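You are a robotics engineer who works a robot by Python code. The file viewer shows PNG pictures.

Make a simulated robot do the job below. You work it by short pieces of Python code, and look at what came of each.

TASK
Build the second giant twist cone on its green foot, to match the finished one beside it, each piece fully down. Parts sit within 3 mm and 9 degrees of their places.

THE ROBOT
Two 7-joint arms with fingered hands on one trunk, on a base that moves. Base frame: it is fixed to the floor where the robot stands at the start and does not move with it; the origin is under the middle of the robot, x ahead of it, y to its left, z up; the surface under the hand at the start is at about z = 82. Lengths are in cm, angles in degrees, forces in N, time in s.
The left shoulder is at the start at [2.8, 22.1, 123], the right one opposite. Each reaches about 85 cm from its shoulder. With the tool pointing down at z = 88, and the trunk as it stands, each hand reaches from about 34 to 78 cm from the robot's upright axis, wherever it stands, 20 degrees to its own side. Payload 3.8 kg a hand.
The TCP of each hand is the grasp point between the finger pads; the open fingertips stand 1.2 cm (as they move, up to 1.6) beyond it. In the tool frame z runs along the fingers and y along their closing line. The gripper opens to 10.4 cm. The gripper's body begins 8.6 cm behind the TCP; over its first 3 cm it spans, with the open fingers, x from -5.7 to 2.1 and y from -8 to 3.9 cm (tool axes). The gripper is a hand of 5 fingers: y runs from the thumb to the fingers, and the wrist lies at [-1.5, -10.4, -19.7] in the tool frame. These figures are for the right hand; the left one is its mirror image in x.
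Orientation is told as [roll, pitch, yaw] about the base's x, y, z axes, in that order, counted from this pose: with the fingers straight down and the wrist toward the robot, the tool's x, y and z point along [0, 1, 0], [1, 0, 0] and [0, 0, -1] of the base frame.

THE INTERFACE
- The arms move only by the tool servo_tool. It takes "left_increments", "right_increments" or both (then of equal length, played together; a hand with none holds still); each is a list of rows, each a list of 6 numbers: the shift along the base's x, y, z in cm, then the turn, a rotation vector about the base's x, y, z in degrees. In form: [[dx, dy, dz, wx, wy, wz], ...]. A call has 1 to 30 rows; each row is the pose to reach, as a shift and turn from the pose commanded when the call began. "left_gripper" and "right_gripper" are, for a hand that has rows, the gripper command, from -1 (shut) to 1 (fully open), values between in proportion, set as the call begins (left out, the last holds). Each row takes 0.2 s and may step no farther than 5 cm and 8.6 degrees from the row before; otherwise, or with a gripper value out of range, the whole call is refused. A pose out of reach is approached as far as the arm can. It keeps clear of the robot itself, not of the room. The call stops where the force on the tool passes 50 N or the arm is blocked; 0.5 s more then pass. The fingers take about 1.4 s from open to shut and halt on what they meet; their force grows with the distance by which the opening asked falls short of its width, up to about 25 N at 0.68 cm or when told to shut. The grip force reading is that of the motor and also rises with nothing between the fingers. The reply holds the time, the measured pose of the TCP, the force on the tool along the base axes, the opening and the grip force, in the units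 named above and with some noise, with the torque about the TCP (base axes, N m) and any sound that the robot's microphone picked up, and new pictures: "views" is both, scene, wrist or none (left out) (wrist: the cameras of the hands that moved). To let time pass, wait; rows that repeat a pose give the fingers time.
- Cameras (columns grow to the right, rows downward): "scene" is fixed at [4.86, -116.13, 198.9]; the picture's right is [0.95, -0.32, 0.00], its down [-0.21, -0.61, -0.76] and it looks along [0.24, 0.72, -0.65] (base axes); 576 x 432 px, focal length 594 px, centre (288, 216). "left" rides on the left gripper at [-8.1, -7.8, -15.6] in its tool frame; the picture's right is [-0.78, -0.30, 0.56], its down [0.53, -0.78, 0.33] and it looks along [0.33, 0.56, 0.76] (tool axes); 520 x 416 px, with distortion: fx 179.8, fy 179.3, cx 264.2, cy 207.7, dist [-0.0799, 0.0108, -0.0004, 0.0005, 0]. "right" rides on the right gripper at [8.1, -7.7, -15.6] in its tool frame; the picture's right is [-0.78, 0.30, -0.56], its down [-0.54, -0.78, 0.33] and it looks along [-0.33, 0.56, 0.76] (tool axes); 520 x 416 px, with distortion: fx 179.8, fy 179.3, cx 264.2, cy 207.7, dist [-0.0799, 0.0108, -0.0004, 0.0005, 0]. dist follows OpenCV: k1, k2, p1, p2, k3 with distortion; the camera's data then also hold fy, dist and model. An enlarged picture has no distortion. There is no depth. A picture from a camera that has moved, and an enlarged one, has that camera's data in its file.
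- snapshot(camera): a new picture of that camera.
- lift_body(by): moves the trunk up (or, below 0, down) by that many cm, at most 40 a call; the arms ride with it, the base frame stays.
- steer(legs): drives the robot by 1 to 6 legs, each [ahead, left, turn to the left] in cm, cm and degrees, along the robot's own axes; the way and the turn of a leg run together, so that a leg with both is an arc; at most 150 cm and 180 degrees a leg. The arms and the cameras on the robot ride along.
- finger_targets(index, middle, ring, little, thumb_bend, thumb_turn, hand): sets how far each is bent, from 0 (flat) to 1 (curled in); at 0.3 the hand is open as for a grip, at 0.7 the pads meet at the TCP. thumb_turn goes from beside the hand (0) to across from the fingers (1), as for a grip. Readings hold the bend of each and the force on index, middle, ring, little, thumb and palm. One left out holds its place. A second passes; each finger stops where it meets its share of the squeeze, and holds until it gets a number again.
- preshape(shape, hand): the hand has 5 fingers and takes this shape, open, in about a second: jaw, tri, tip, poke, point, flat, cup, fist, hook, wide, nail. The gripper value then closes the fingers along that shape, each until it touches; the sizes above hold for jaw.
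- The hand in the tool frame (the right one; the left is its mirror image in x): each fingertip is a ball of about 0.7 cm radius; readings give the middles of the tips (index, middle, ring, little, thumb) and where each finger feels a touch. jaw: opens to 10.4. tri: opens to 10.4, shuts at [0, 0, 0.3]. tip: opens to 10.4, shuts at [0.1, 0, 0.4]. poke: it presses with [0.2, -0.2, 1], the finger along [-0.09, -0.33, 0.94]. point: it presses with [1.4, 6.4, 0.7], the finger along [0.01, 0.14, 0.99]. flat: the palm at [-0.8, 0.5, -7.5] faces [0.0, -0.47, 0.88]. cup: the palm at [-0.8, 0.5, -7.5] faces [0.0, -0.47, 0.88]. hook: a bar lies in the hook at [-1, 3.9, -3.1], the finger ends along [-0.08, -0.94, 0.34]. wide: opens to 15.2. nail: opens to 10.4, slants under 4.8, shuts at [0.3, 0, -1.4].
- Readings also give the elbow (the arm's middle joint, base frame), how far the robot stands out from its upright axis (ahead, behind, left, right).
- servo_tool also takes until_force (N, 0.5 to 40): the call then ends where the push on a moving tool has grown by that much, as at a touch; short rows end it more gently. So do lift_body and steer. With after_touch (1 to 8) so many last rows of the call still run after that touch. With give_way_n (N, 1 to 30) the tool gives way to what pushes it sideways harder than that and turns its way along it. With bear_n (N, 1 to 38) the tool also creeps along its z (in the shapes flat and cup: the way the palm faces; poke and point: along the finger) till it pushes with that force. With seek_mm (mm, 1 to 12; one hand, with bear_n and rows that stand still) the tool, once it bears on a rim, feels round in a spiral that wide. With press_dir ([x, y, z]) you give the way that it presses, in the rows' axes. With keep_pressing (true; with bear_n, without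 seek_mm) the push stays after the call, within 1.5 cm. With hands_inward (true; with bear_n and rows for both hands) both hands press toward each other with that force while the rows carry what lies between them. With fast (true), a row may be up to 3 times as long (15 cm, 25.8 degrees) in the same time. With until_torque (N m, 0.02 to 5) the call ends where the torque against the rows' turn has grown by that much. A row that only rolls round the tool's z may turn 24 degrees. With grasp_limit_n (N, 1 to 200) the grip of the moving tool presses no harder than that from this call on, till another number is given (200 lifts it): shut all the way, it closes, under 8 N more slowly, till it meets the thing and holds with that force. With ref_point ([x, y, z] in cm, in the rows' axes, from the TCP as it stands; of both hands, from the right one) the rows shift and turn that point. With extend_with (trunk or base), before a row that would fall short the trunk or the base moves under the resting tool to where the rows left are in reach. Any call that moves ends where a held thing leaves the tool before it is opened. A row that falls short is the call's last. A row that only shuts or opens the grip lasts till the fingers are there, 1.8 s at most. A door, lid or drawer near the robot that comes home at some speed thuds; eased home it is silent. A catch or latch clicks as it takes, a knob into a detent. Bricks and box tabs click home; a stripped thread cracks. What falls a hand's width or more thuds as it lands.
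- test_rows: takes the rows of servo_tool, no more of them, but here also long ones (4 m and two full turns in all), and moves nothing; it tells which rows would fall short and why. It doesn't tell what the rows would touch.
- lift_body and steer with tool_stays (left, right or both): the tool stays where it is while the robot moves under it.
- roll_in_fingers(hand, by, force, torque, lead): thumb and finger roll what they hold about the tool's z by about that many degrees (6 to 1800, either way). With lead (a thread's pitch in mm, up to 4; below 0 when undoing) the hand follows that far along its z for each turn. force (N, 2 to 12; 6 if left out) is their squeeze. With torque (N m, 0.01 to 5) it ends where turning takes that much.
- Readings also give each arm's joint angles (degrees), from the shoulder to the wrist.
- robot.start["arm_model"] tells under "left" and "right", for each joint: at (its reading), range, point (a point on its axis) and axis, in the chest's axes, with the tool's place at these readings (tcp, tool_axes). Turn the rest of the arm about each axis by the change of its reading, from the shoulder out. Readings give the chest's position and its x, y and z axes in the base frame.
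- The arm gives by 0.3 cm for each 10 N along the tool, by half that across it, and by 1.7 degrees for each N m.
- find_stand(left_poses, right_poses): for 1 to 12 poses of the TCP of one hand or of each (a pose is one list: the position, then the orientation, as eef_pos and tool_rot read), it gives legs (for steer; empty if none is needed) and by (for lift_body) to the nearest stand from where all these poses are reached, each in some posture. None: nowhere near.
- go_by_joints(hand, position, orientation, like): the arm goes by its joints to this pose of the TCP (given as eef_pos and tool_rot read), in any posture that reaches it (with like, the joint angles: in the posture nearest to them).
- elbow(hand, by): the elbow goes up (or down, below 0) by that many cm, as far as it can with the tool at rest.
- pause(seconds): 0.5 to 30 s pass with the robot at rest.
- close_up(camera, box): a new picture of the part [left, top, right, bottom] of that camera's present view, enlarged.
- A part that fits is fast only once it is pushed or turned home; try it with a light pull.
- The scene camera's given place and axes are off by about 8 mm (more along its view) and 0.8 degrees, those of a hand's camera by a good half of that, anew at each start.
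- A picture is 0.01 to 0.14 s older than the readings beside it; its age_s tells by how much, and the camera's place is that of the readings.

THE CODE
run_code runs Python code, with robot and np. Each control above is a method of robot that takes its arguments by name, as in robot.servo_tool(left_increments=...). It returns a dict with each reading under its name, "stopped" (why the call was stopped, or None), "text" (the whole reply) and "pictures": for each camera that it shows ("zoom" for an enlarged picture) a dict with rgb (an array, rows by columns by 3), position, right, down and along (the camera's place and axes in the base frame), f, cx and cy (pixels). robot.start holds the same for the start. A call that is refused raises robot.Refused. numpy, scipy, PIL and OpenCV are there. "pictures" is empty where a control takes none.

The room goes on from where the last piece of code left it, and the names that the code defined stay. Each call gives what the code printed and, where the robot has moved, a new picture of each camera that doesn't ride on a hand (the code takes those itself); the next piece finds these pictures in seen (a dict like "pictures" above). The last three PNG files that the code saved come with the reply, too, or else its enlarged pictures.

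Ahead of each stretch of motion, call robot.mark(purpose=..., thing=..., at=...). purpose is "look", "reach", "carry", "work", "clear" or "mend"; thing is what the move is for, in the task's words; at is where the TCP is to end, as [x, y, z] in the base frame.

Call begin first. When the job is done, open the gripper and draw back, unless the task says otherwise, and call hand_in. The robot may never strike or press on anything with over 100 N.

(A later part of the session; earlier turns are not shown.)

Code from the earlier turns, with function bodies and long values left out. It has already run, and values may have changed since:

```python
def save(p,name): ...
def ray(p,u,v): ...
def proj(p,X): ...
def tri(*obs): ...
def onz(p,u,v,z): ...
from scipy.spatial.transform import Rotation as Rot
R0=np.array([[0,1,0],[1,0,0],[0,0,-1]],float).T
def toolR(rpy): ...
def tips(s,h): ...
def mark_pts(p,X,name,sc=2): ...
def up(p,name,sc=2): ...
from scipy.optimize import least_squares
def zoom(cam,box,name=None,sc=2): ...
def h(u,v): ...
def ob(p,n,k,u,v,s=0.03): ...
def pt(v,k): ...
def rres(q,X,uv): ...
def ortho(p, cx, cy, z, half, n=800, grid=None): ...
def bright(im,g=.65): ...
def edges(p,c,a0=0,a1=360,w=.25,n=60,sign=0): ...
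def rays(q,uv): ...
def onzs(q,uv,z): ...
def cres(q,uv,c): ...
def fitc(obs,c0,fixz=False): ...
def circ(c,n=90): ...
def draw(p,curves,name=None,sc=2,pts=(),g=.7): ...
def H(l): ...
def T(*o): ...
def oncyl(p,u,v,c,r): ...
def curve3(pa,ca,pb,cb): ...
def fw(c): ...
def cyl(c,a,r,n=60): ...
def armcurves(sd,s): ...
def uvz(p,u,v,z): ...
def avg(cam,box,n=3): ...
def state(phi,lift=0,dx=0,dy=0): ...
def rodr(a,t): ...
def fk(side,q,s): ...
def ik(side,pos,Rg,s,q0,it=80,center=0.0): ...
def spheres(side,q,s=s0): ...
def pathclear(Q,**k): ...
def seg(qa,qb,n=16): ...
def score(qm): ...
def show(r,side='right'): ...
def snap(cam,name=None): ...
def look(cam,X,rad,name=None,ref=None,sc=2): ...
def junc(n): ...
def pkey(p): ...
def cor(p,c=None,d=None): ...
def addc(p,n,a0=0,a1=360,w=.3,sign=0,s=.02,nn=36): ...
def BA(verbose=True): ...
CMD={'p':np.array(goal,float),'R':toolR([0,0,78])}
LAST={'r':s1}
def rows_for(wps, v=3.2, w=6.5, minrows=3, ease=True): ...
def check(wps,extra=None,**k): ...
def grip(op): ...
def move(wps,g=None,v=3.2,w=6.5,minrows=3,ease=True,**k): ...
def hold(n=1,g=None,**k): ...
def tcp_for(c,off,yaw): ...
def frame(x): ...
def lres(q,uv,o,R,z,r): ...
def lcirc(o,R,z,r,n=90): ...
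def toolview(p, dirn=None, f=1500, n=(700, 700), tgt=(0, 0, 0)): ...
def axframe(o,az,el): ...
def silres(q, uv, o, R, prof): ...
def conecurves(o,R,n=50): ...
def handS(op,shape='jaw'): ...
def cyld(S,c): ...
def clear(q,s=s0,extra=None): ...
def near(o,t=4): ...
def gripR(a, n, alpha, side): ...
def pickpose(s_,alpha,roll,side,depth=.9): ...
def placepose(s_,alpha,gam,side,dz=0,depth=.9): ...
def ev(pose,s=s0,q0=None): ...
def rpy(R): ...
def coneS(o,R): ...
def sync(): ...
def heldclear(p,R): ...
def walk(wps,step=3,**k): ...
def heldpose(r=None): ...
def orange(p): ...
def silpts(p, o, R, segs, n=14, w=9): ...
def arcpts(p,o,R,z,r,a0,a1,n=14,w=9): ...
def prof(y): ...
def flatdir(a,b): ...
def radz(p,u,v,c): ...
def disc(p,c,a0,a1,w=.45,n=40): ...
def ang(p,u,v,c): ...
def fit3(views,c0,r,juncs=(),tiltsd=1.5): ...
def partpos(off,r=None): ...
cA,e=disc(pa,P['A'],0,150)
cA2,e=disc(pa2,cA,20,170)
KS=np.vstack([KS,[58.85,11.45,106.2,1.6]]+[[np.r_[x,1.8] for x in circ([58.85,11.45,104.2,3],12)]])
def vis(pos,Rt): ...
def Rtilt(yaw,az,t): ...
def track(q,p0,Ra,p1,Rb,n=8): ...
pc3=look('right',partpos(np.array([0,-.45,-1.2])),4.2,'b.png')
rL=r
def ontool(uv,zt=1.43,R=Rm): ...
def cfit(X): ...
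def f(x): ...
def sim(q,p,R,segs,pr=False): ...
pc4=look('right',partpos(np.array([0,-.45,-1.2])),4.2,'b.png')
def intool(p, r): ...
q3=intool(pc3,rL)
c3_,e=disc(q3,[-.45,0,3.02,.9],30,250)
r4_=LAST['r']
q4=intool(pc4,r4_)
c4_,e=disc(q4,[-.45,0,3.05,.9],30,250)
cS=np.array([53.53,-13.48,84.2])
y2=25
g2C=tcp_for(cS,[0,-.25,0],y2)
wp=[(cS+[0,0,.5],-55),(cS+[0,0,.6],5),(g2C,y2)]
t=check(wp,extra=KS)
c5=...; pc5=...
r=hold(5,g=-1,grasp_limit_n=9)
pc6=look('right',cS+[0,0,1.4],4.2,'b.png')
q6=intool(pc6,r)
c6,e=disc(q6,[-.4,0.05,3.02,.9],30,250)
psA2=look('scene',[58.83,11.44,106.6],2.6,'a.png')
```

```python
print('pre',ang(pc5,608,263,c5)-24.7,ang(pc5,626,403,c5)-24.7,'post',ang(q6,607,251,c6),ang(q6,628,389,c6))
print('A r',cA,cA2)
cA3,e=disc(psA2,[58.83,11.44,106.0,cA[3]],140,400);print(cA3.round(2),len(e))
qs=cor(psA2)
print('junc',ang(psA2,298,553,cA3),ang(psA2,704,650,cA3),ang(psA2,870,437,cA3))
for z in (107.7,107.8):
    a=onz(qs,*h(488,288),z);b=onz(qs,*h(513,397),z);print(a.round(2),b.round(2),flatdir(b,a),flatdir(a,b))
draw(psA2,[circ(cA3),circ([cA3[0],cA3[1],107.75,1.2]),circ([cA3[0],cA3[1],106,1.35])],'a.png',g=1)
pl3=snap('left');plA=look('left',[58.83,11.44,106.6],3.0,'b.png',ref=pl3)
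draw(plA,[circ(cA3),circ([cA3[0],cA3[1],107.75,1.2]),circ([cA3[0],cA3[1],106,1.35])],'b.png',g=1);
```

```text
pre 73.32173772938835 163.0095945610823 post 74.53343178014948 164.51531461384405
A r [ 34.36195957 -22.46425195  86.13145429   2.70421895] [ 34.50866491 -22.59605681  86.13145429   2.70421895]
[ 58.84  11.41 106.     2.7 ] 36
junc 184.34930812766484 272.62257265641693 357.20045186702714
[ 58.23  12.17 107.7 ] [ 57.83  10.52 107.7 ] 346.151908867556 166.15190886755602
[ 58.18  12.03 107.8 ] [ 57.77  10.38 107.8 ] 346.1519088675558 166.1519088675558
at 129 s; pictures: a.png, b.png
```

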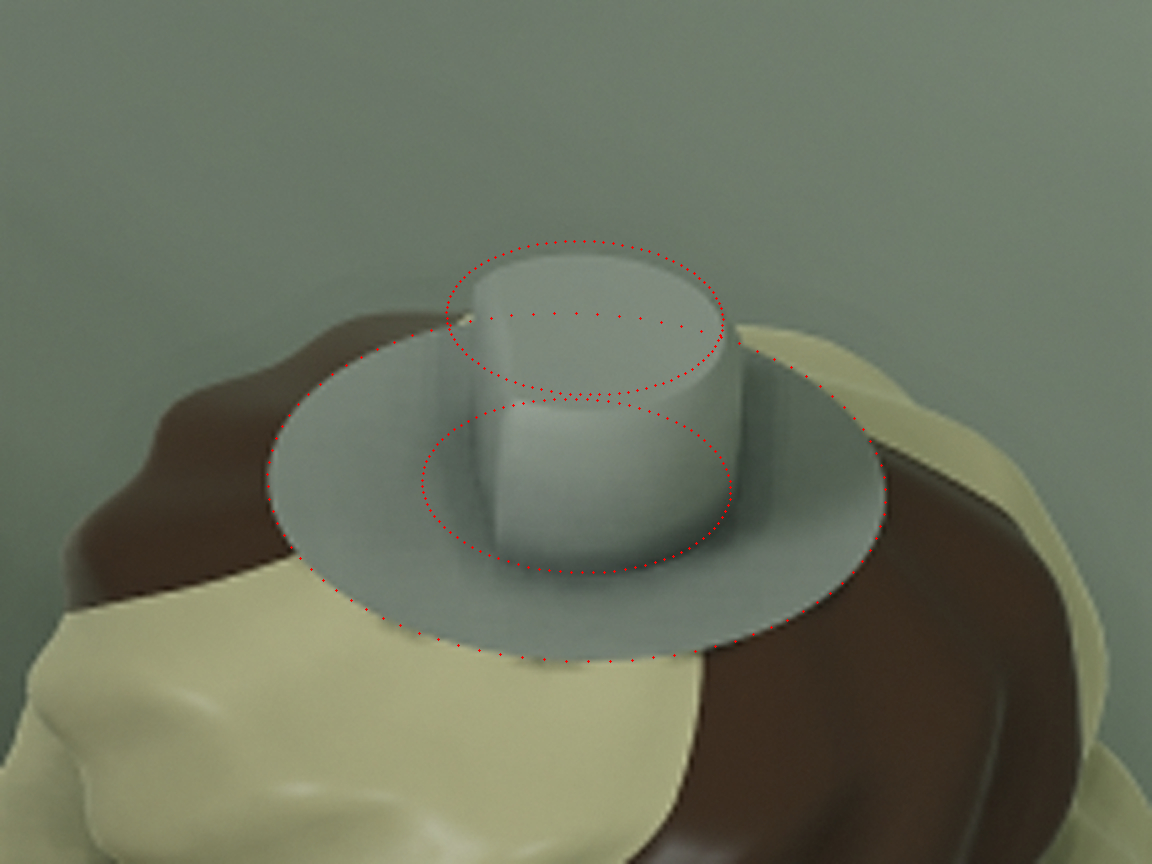

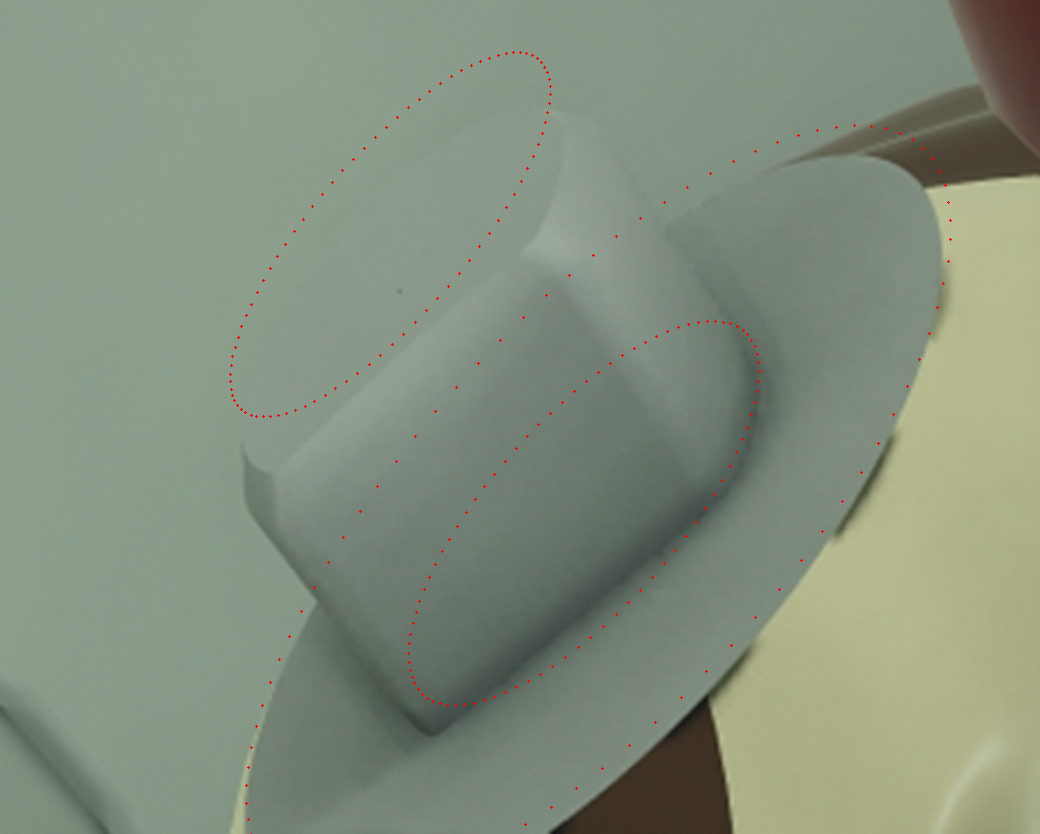

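```python
qa=cor(plA);a=onz(qa,*h(432,737),105.9);b=onz(qa,*h(705,497),105.9);print('flat by left cam',flatdir(b,a))
HS,HN=handS(5.4,'tri');HS=np.vstack([HS,[0,0,-1.7,3.1]]);HN=HN+['C']
offC=np.array([.07,-.05,0]);yC=7.7;AX=np.array([58.84,11.42])
hC=tcp_for(np.r_[AX,109.65],offC,yC)
wp=[(CMD['p']+[0.1,0.1,4],22),([55.5,-10,102],10),([57.8,0,110.8],yC),(hC+[-.1,-1.5,.9],yC),(hC,yC)]
t=check(wp,extra=KS,v=2.8)
if t.startswith('every'):
    robot.mark(purpose='carry',thing='top tier',at=[float(x) for x in hC-[0,0,2.2]])
    r=move(wp,v=2.8)
    r7_=r
    pc7=look('right',partpos(np.array([0,0,-.2])),4.6,'b.png')
    ps7=look('scene',np.r_[AX,109],4.6,'a.png')
    pl7=look('left',np.r_[AX,109],4.6,'c.png')
```

```text
flat by left cam 348.58207214020354
20 rows; every row is in reach 
  [ 113.   -1. -107.   65.   83.  -63.   63.] {'front': (6.7, 'pip'), 'leftwall': (2.8, 'cam'), 'table': (2.0, 'C'), 'model': (7.9, 'tip'), 'poster': (16.3, 'fore'), 'larm': (11.6, 'tip'), 'extra': (0.5, 'C'), 'cherry': (4.1, 'thumb'), 'stand': (8.4, 'C'), 'foot': (15.6, 'pip'), 'mfoot': (14.9, 'C')}
stopped: None t 133.1
   eef_pos [58.89, 11.36, 109.65]
   tool_rot [0.1, -0.3, 7.5]
   wrist_force [0.5, -0.5, 0.1]
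   wrist_torque [0.01, 0.02, -0.04]
   opening 5.04
   gripper_force 8.8
   finger forces [4.8, 4.0, 0.0, 0.0, 9.0, 0.0]
   fingertips [[0.82, 3.24, 0.4], [-0.92, 3.08, 0.28], [-2.52, -0.58, -6.41], [-3.63, -0.55, -7.09], [0.09, -3.49, 0.29]]
   joint angles [112.1, -0.4, -105.6, 65.2, 80.4, -64.4, 63.7]
   elbow [30.87, -18.97, 131.51]
   chest [-1.1, 0.01, 123.07] ['right_touch: [[0.84, 2.85, 0.49], [-0.68, 2.72, 0.38], -, -, [0.07, -2.84, 0.08]]']
   cmd [ 58.9   11.36 109.65]
at 133 s; pictures: scene, b.png, a.png, c.png
```

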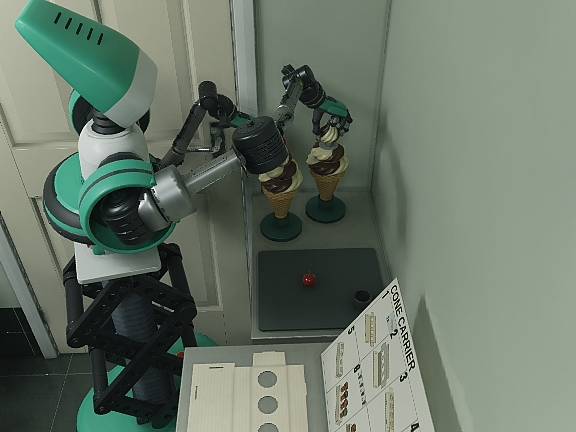

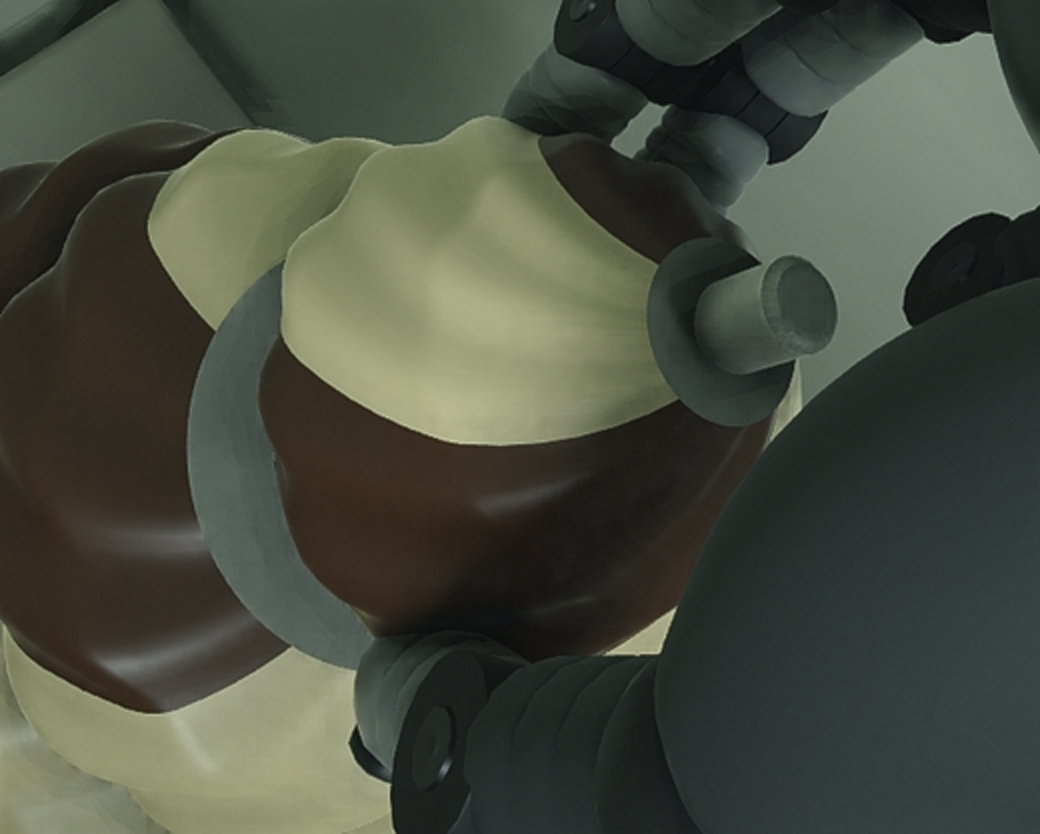

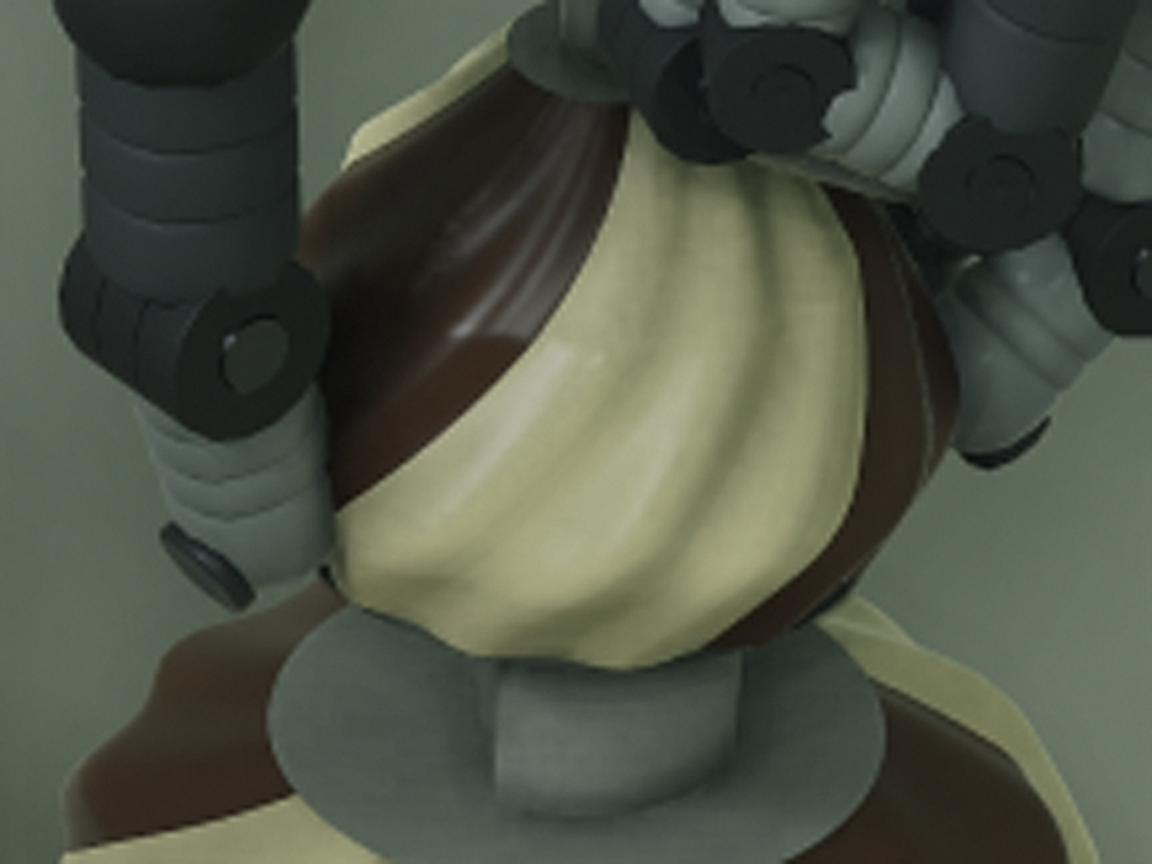

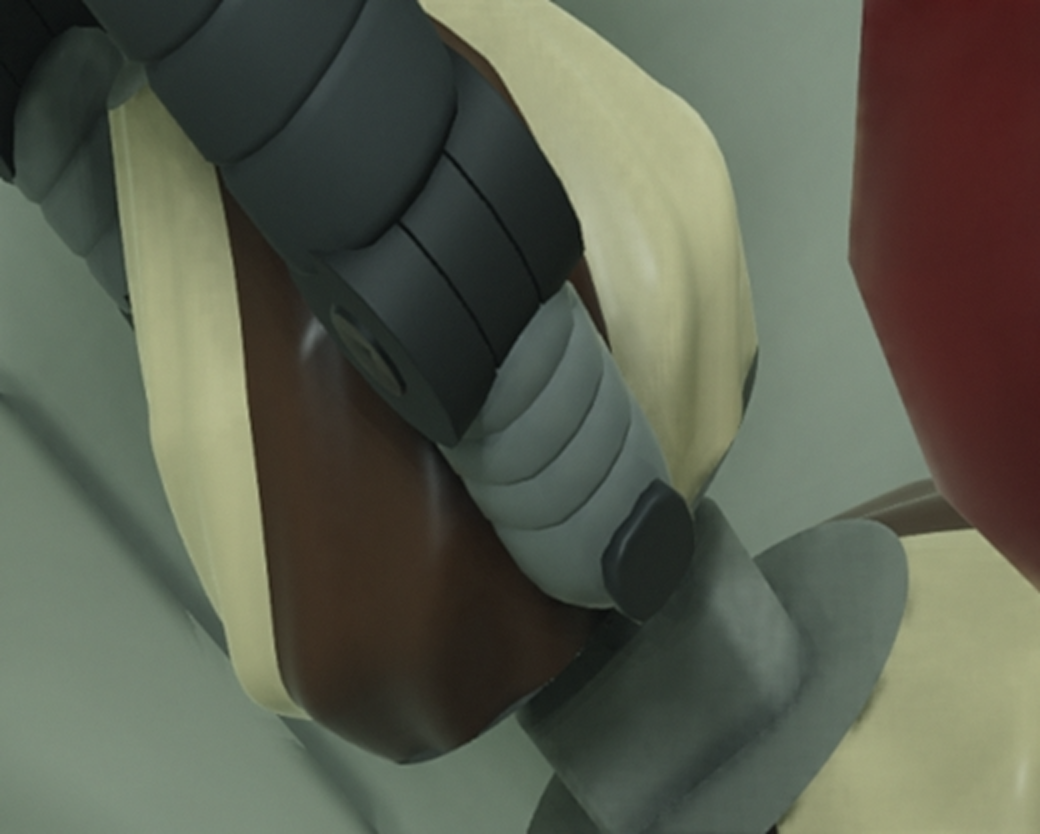

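```python
a7,e=disc(pc7,[AX[0],AX[1],106.0,2.7],75,190);print('A in right cam',a7.round(2),len(e),ang(pc7,216,331,a7),ang(pc7,291,647,a7))
c7,e2=disc(pc7,[AX[0],AX[1],112.67,.9],40,250);print('C top in right cam',c7.round(2),len(e2),ang(pc7,659,264,c7),ang(pc7,679,400,c7))
s7,e3=disc(ps7,[AX[0],AX[1],112.67,.9],150,270);print('C top in scene',s7.round(2),len(e3),ang(ps7,511,63,s7),ang(ps7,629,101,s7))
F5=[(437,103),(487,127),(320,140),(232,243),(223,330),(608,263),(626,403),(754,311),(400,441)]
F7=[(487,116),(539,139),(376,151),(290,250),(282,337),(659,264),(679,400),(805,305),(452,441)]
Z=[84.0,84.3,83.9,83.9,84.0,87.32,87.32,88.6,85.7]
X5=np.array([onz(cor(pc5),*h(*f),z) for f,z in zip(F5,Z)])-[c5[0],c5[1],82.87]
print(np.c_[np.linalg.norm(X5[:,:2],axis=1),X5[:,2]].round(2).T)
def f(x):
    W=x[:3]+Rot.from_euler('zxy',[x[5],x[3],x[4]],degrees=True).apply(X5)
    return np.r_[(proj(cor(pc7),W)-np.array([h(*f) for f in F7])).ravel()/1.0,(x[2]-108.22)/.05,x[3:5]/3]
s=least_squares(f,[AX[0],AX[1],108.22,0,0,-17]);print('C bottom pose',s.x.round(2),np.sqrt(np.mean(s.fun**2)))
draw(pc7,[circ(a7),circ(c7)],'b.png');draw(ps7,[circ(s7),circ(cA3),circ([s.x[0],s.x[1],108.22,2.65])],'a.png');
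```

```text
A in right cam [ 58.74  11.53 106.     2.7 ] 40 93.04314431092507 181.86112805098116
C top in right cam [ 58.89  11.54 112.67   0.9 ] 37 81.7581157723464 171.14953631816584
C top in scene [ 59.01  11.8  112.67   0.9 ] 36 178.68963377142214 258.88241345909984
[[3.22 2.88 3.2  3.2  3.06 0.9  0.91 0.13 2.18]
 [1.13 1.43 1.03 1.03 1.13 4.45 4.45 5.73 2.83]]
C bottom pose [ 58.77  11.59 108.27   0.21   1.02 -17.32] 0.7382457656803966
at 133 s; pictures: b.png, a.png
```

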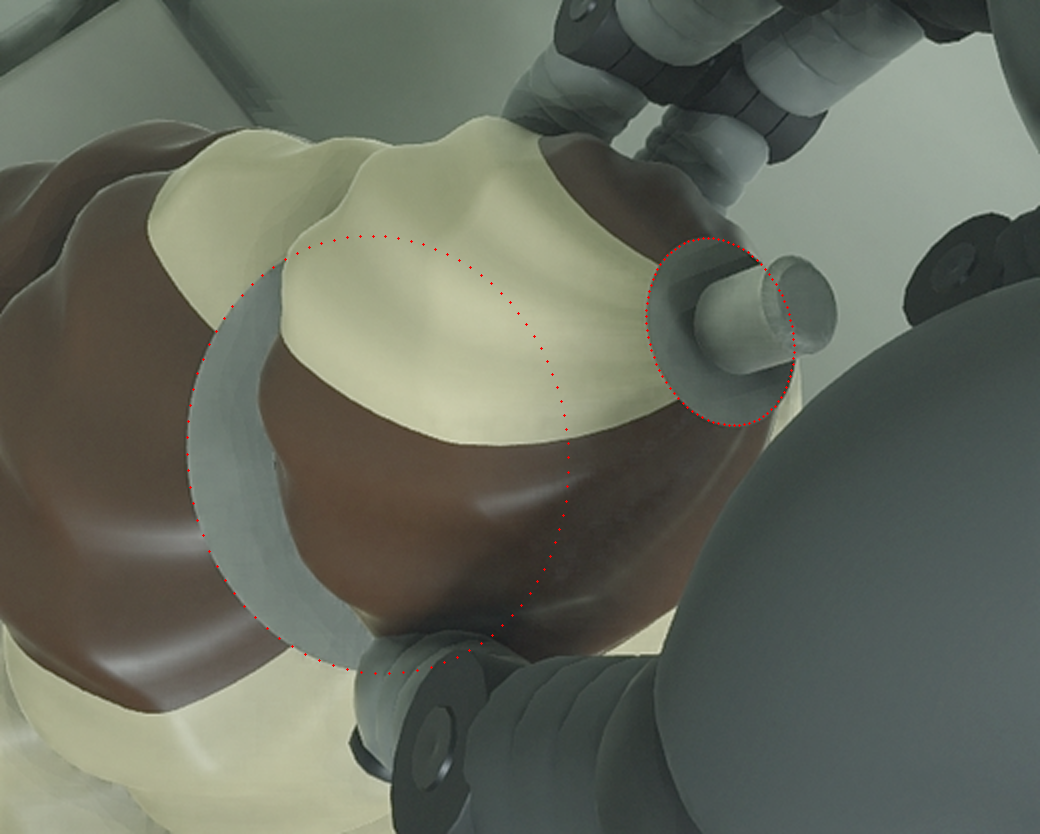

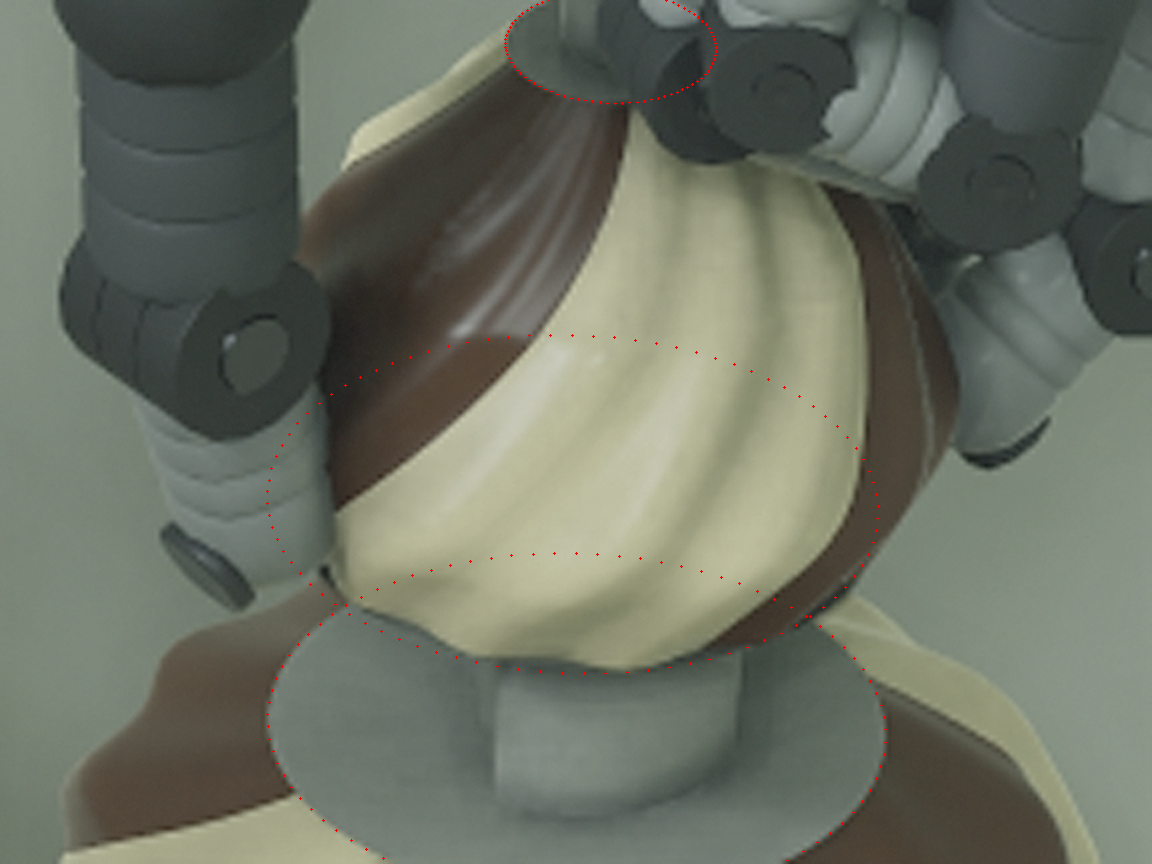

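```python
p=CMD['p']+[.04,-.1,0]
robot.mark(purpose='carry',thing='top tier',at=[float(p[0]),float(p[1]),107.2])
r=move([([p[0],p[1],109.2],yC),([p[0],p[1],106.8],yC)],v=.5,until_force=4)
pc8=look('right',partpos(np.array([0,0,-.2])),4.6,'b.png')
ps8=look('scene',np.r_[AX,108],4.6,'a.png')
pl8=look('left',np.r_[AX,108],4.6,'c.png')
```

```text
stopped: stopped in row 5 (right hand): the force on the tool changed by as much as was asked; the commanded pose now lies on the row's line, as far along as the tool got t 134.5
   eef_pos [59.06, 11.26, 108.97]
   tool_rot [0.1, -0.4, 7.5]
   wrist_force [0.0, -0.4, -1.6]
   wrist_torque [-0.01, -0.01, 0.01]
   opening 4.72
   gripper_force 9.1
   finger forces [3.4, 3.6, 0.0, 0.0, 6.4, 0.1]
   fingertips [[0.87, 3.11, 0.35], [-0.98, 2.99, 0.2], [-2.52, -0.58, -6.41], [-3.63, -0.55, -7.09], [-0.01, -3.13, 0.27]]
   joint angles [111.3, -0.2, -105.6, 65.3, 79.5, -64.0, 63.9]
   elbow [30.93, -19.14, 131.06]
   chest [-1.13, 0.02, 123.07] ['right_touch: [[0.74, 2.61, 0.39], [-0.68, 2.49, 0.3], -, -, [0.03, -2.72, -0.02]]']
   cmd [ 59.06  11.26 108.97]
at 135 s; pictures: scene, b.png, a.png, c.png
```

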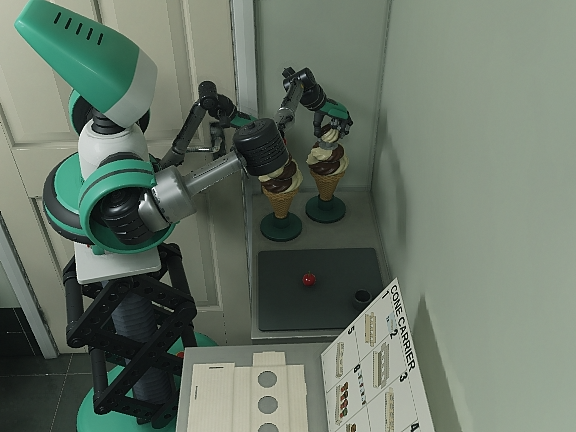

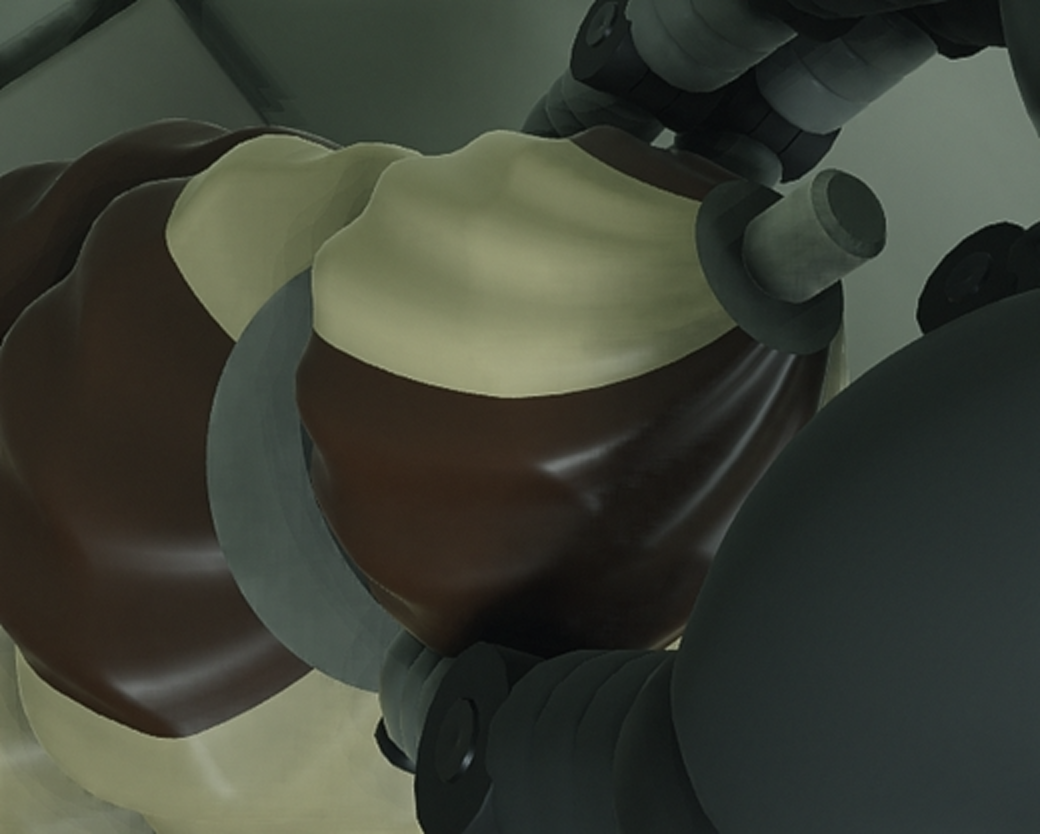

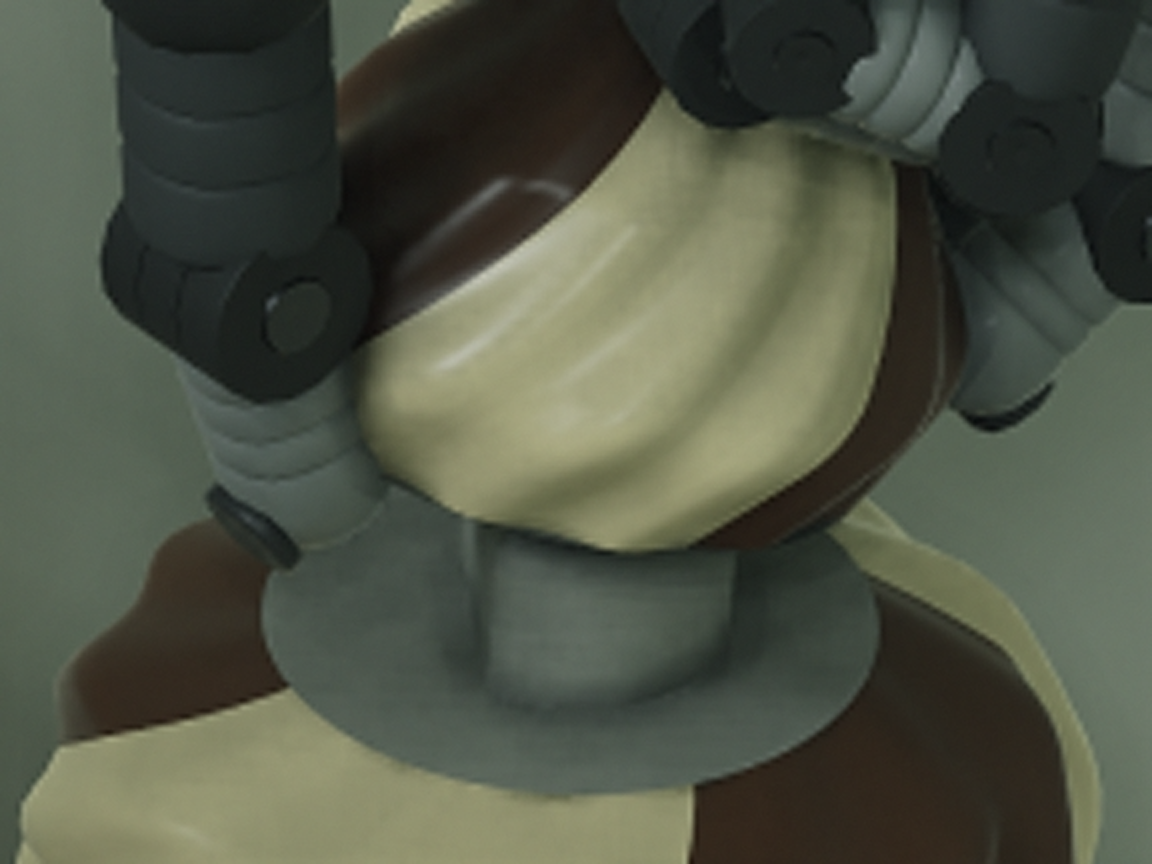

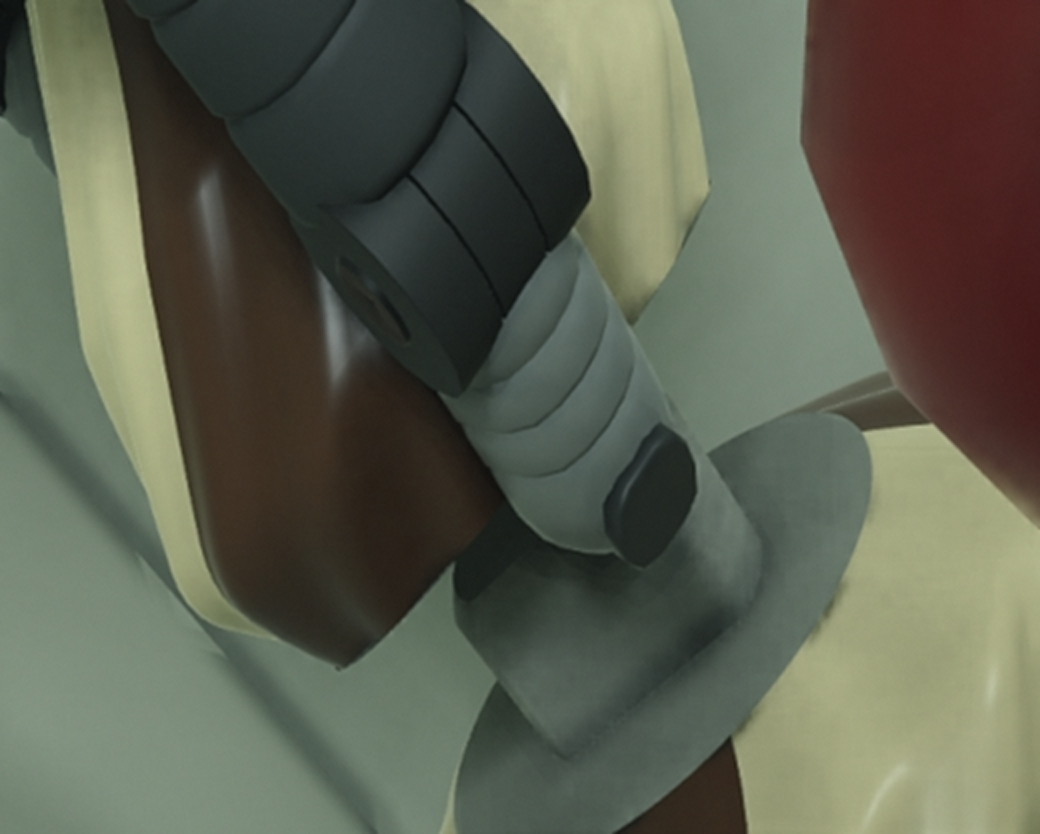

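```python
r8_=LAST['r']
ps8b=look('scene',np.r_[AX,110.5],5.5,'a.png')
pl8b=look('left',np.r_[AX,110.5],5.5,'c.png')
a8,e=disc(pc8,[AX[0],AX[1],105.8,2.7],75,190);print('A in right cam',a8.round(2),len(e))
F8=[(500,130),(572,139),(399,160),(322,245),(313,334),(702,201),(738,327),(856,215),(488,396)]
Wt=np.array([.3,.05,.3,.4,.4,1,1,.7,.3])
def f(x):
    W=x[:3]+Rot.from_euler('zxy',[x[5],x[3],x[4]],degrees=True).apply(X5)
    return np.r_[((proj(cor(pc8),W)-np.array([h(*f) for f in F8]))*Wt[:,None]).ravel()/1.0,(x[2]-107.9)/.5]
s=least_squares(f,[AX[0],AX[1],108.22,0,0,-17]);print('C bottom pose',s.x.round(2),np.sqrt(np.mean(s.fun**2)))
```

```text
A in right cam [ 58.72  11.28 105.8    2.7 ] 37
C bottom pose [ 58.6   11.32 108.38  -3.68  11.15 -19.42] 0.9730902570138872
at 135 s; pictures: a.png, c.png
```

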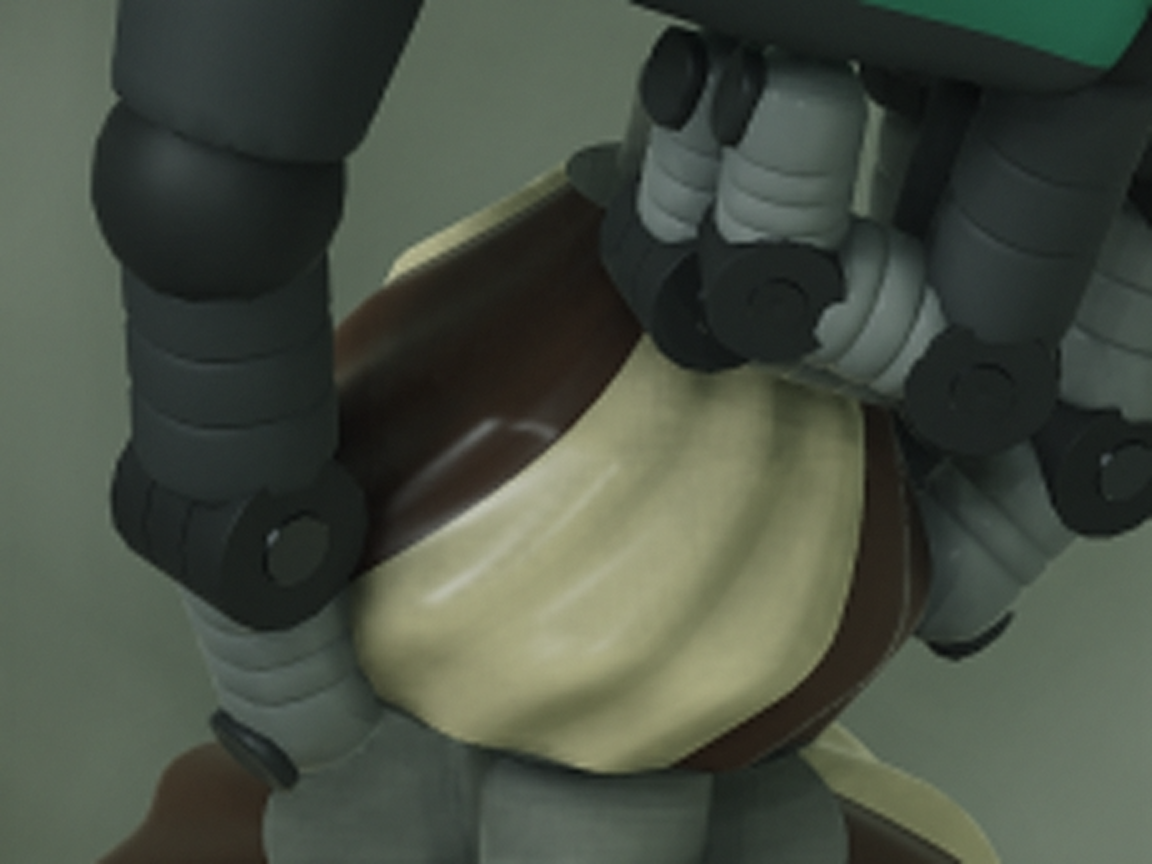

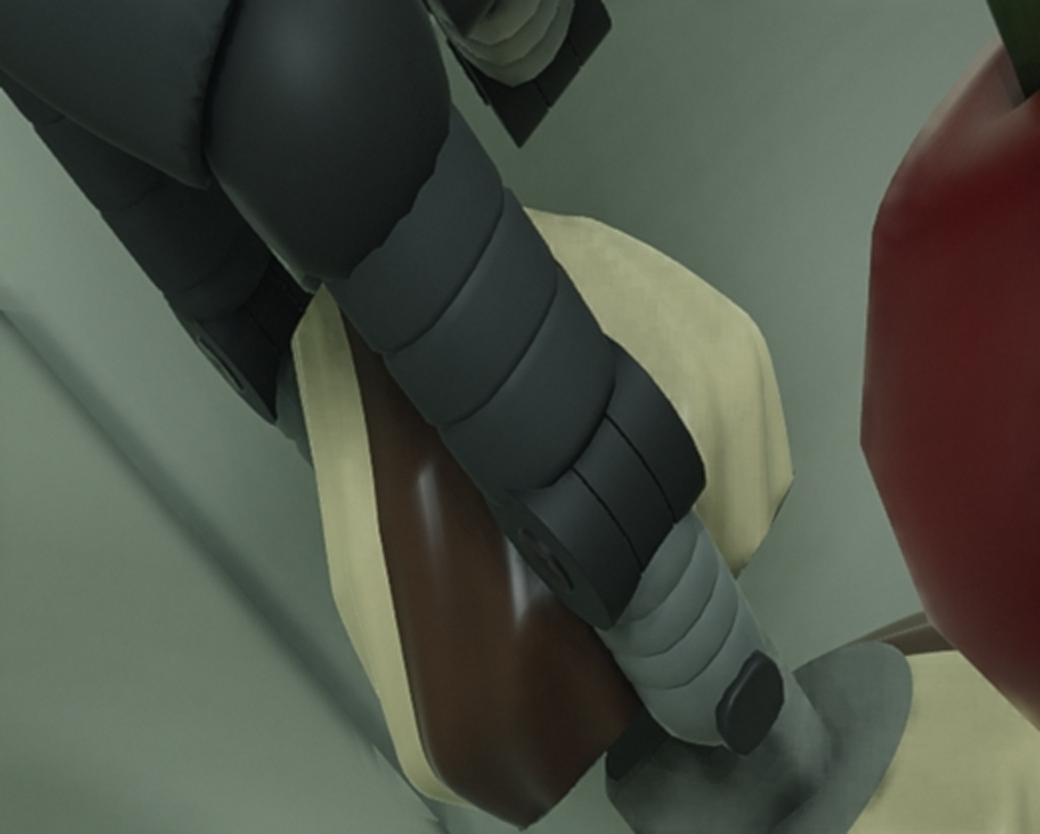

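```python
xC=s.x.copy()
def Cfr(x): return x[:3],Rot.from_euler('zxy',[x[5],x[3],x[4]],degrees=True).as_matrix()
def Ccurves(x):
    o,R=Cfr(x);return [lcirc(o,R,4.45,.9,50),lcirc(o,R,5.73,.42,30),lcirc(o,R,0,2.68,90)]
AD=circ([58.84,11.41,106,2.7])
draw(pc8,Ccurves(xC),'b.png',g=.55);draw(ps8,Ccurves(xC)+[AD],'a.png',g=.55);draw(pl8,Ccurves(xC)+[AD],'c.png',g=.55);
```

```text
at 135 s; pictures: b.png, a.png, c.png
```

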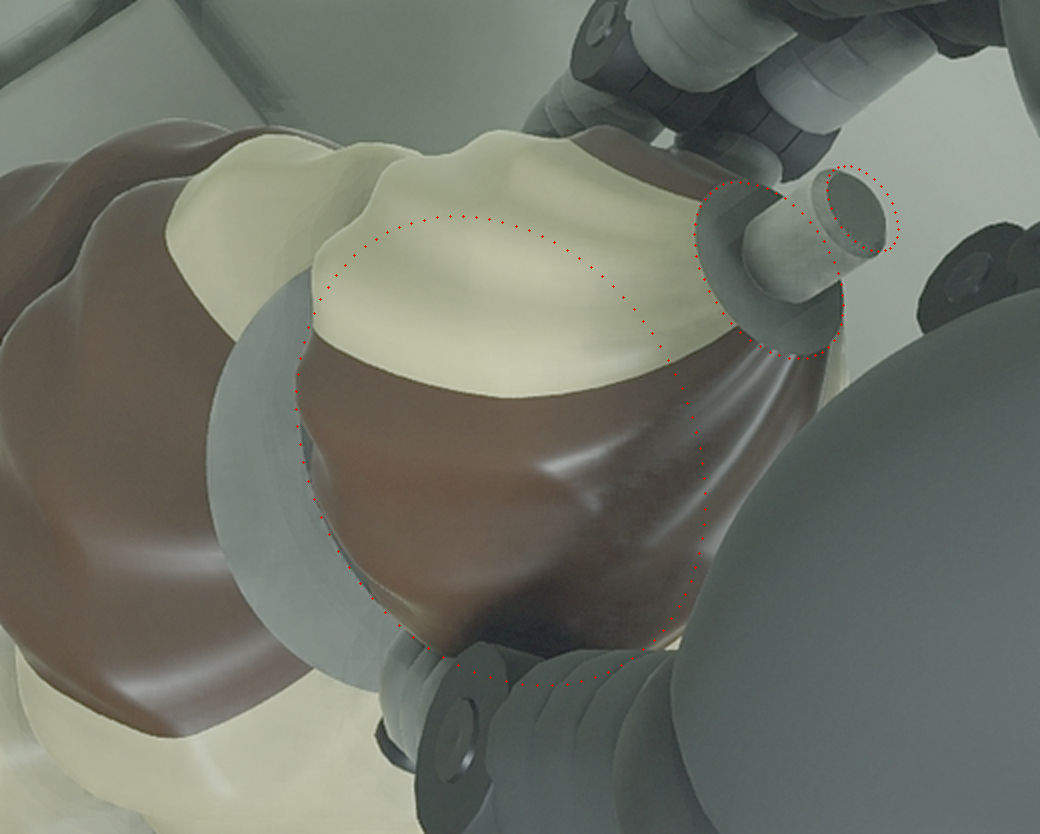

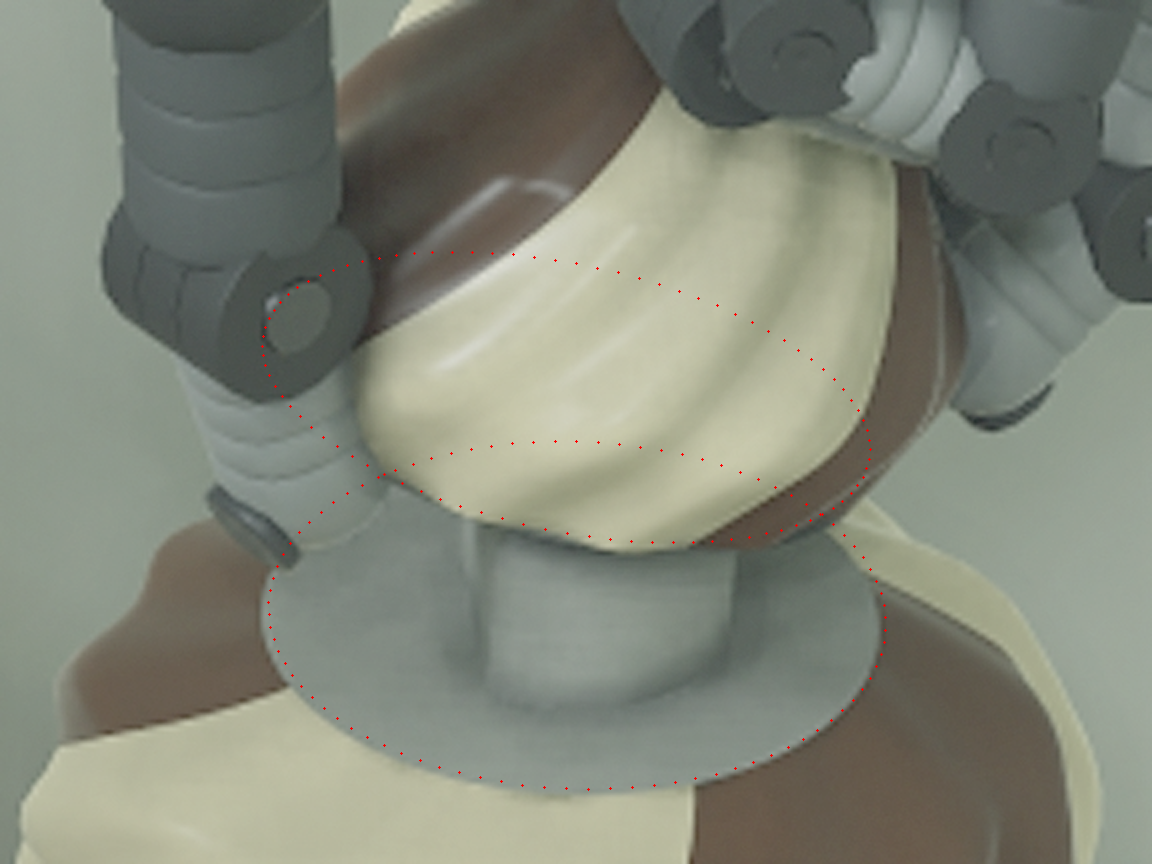

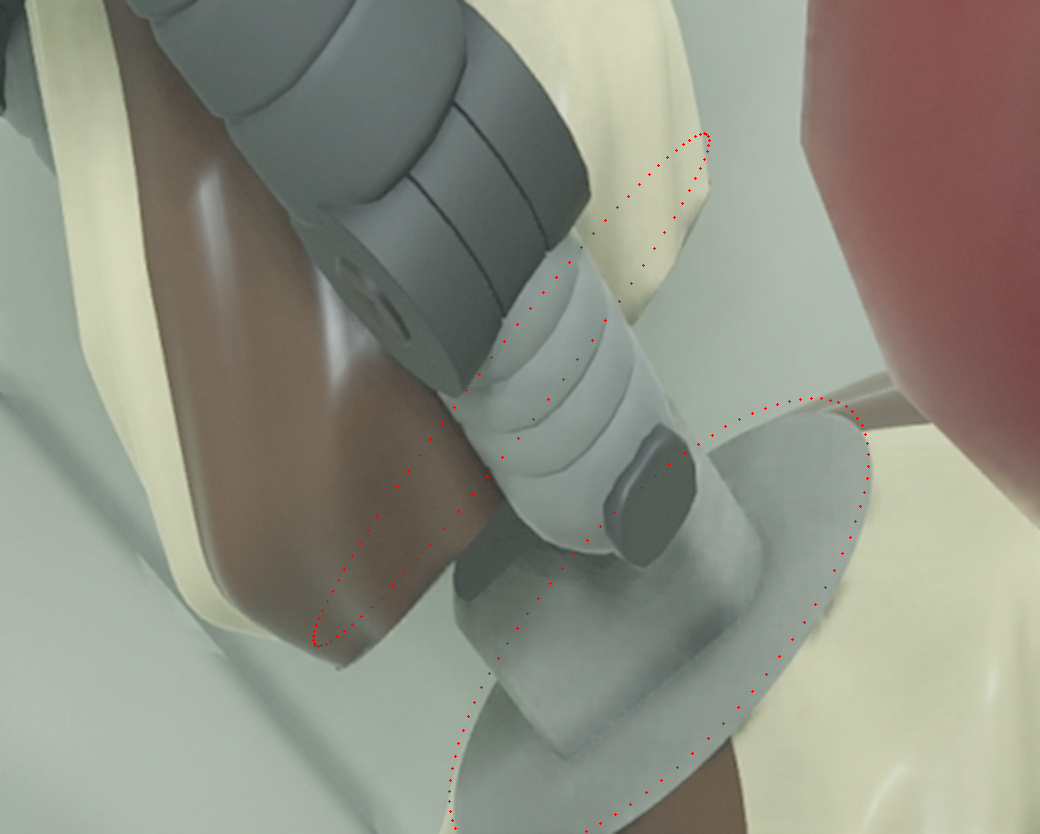

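```python
def shifted(p,d): q=dict(p);q['position']=p['position']+d;return q
def inframe(p,o,R):
    q=dict(p);q['position']=(p['position']-o)@R
    for k in ('right','down','along'): q[k]=p[k]@R
    return q
def pixres(q,uv,W):
    # distance (cm at the object) of image points to a projected 3-D curve
    c=proj(q,W);a=c[:-1];d=c[1:]-a
    t=np.clip(((uv[:,None]-a)*d).sum(2)/((d*d).sum(1)+1e-12),0,1);v=uv[:,None]-a-t[...,None]*d;n=np.linalg.norm(v,axis=2);i=n.argmin(1);k=np.arange(len(uv))
    sg=np.sign(((uv-c.mean(0))*v[k,i]).sum(1))
    return sg*n[k,i]*((W.mean(0)-q['position'])@q['along'])/q['f']
def H2(l): return np.array([h(*x) for x in l])
def jointfit(pR,pS,pLf,x0,rimR,rimS,rimL,topS=None,junc=(),aR=(75,190),aS=(170,350),aL=(110,280),verbose=True):
    A,eS=disc(pS,[58.82,11.4,106,2.7],*aS);o,R=Cfr(x0)
    _,eR=disc(pR,[58.75,11.4,105.9,2.7],*aR);_,eL=disc(pLf,[58.6,11.4,106,2.7],*aL)
    _,eT=disc(inframe(pR,o,R),[0,0,4.45,.9],40,260)
    AW=circ(A,180)
    def f(y):
        o,R=Cfr(y[:6]);qR=cor(shifted(pR,y[6:9]));qL=cor(shifted(pLf,y[9:12]));qS=cor(pS);rb=y[12]
        B=lcirc(o,R,0,rb,180);Tp=lcirc(o,R,4.45,.9,120);g=lambda r,s:r/(s*np.sqrt(max(1,len(r)/4)))
        out=[g(pixres(qR,eR,AW),.015),g(pixres(qL,eL,AW),.02),g(pixres(qR,eT,Tp),.008),y[6:9]/.2,y[9:12]/.2,[(rb-2.69)/.02],[(y[5]-x0[5])/10]]
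        if len(rimR): out.append(g(pixres(qR,H2(rimR),B),.03))
        if len(rimS): out.append(g(pixres(qS,H2(rimS),B),.03))
        if len(rimL): out.append(g(pixres(qL,H2(rimL),B),.03))
        if topS: out.append(g(pixres(cor(topS[0]),H2(topS[1]),Tp),.03))
        for i,uv in junc: out.append((proj(qR,o+R@X5[i])[0]-h(*uv))/1.2)
        return np.concatenate(out)
    s=least_squares(f,np.r_[x0,np.zeros(6),2.69]);sd=np.sqrt(np.diag(np.linalg.inv(s.jac.T@s.jac)))
    print('A',A[:2].round(2),'C',s.x[:6].round(2),'+-',sd[:6].round(2),'\n  bottom-A',(s.x[:2]-A[:2]).round(2),'dR',s.x[6:9].round(2),'dL',s.x[9:12].round(2),'rb',s.x[12].round(2),'rms',np.sqrt(np.mean(s.fun**2)).round(2))
    return s.x,A
y8,A8=jointfit(pc8,ps8,pl8,xC,[(301,425),(306,455),(313,485),(330,525),(350,560),(375,592),(400,618)],[(400,483),(430,497),(490,524),(540,538),(580,546),(790,541),(815,532),(832,521)],[(340,669),(709,184),(701,220),(688,243),(372,643)],topS=(ps8b,[(566,168),(572,156),(590,147),(571,186),(586,199),(602,206)]),junc=[(5,(702,201)),(6,(738,327))],aL=(120,270))
def showfit(y,A,pR,pS,pLf):
    draw(shifted(pR,y[6:9]),Ccurves(y)+[circ(A)],'b.png',g=.55);draw(pS,Ccurves(y)+[circ(A)],'a.png',g=.55);draw(shifted(pLf,y[9:12]),Ccurves(y)+[circ(A)],'c.png',g=.55)
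showfit(y8,A8,pc8,ps8b,pl8)
```

```text
A [58.75 11.34] C [ 58.81  11.33 108.25  -3.45  10.48 -17.23] +- [0.04 0.04 0.02 0.49 0.47 1.22] 
  bottom-A [ 0.06 -0.01] dR [ 0.12 -0.   -0.1 ] dL [-0.26 -0.1   0.21] rb 2.69 rms 0.48
at 135 s; pictures: b.png, a.png, c.png
```

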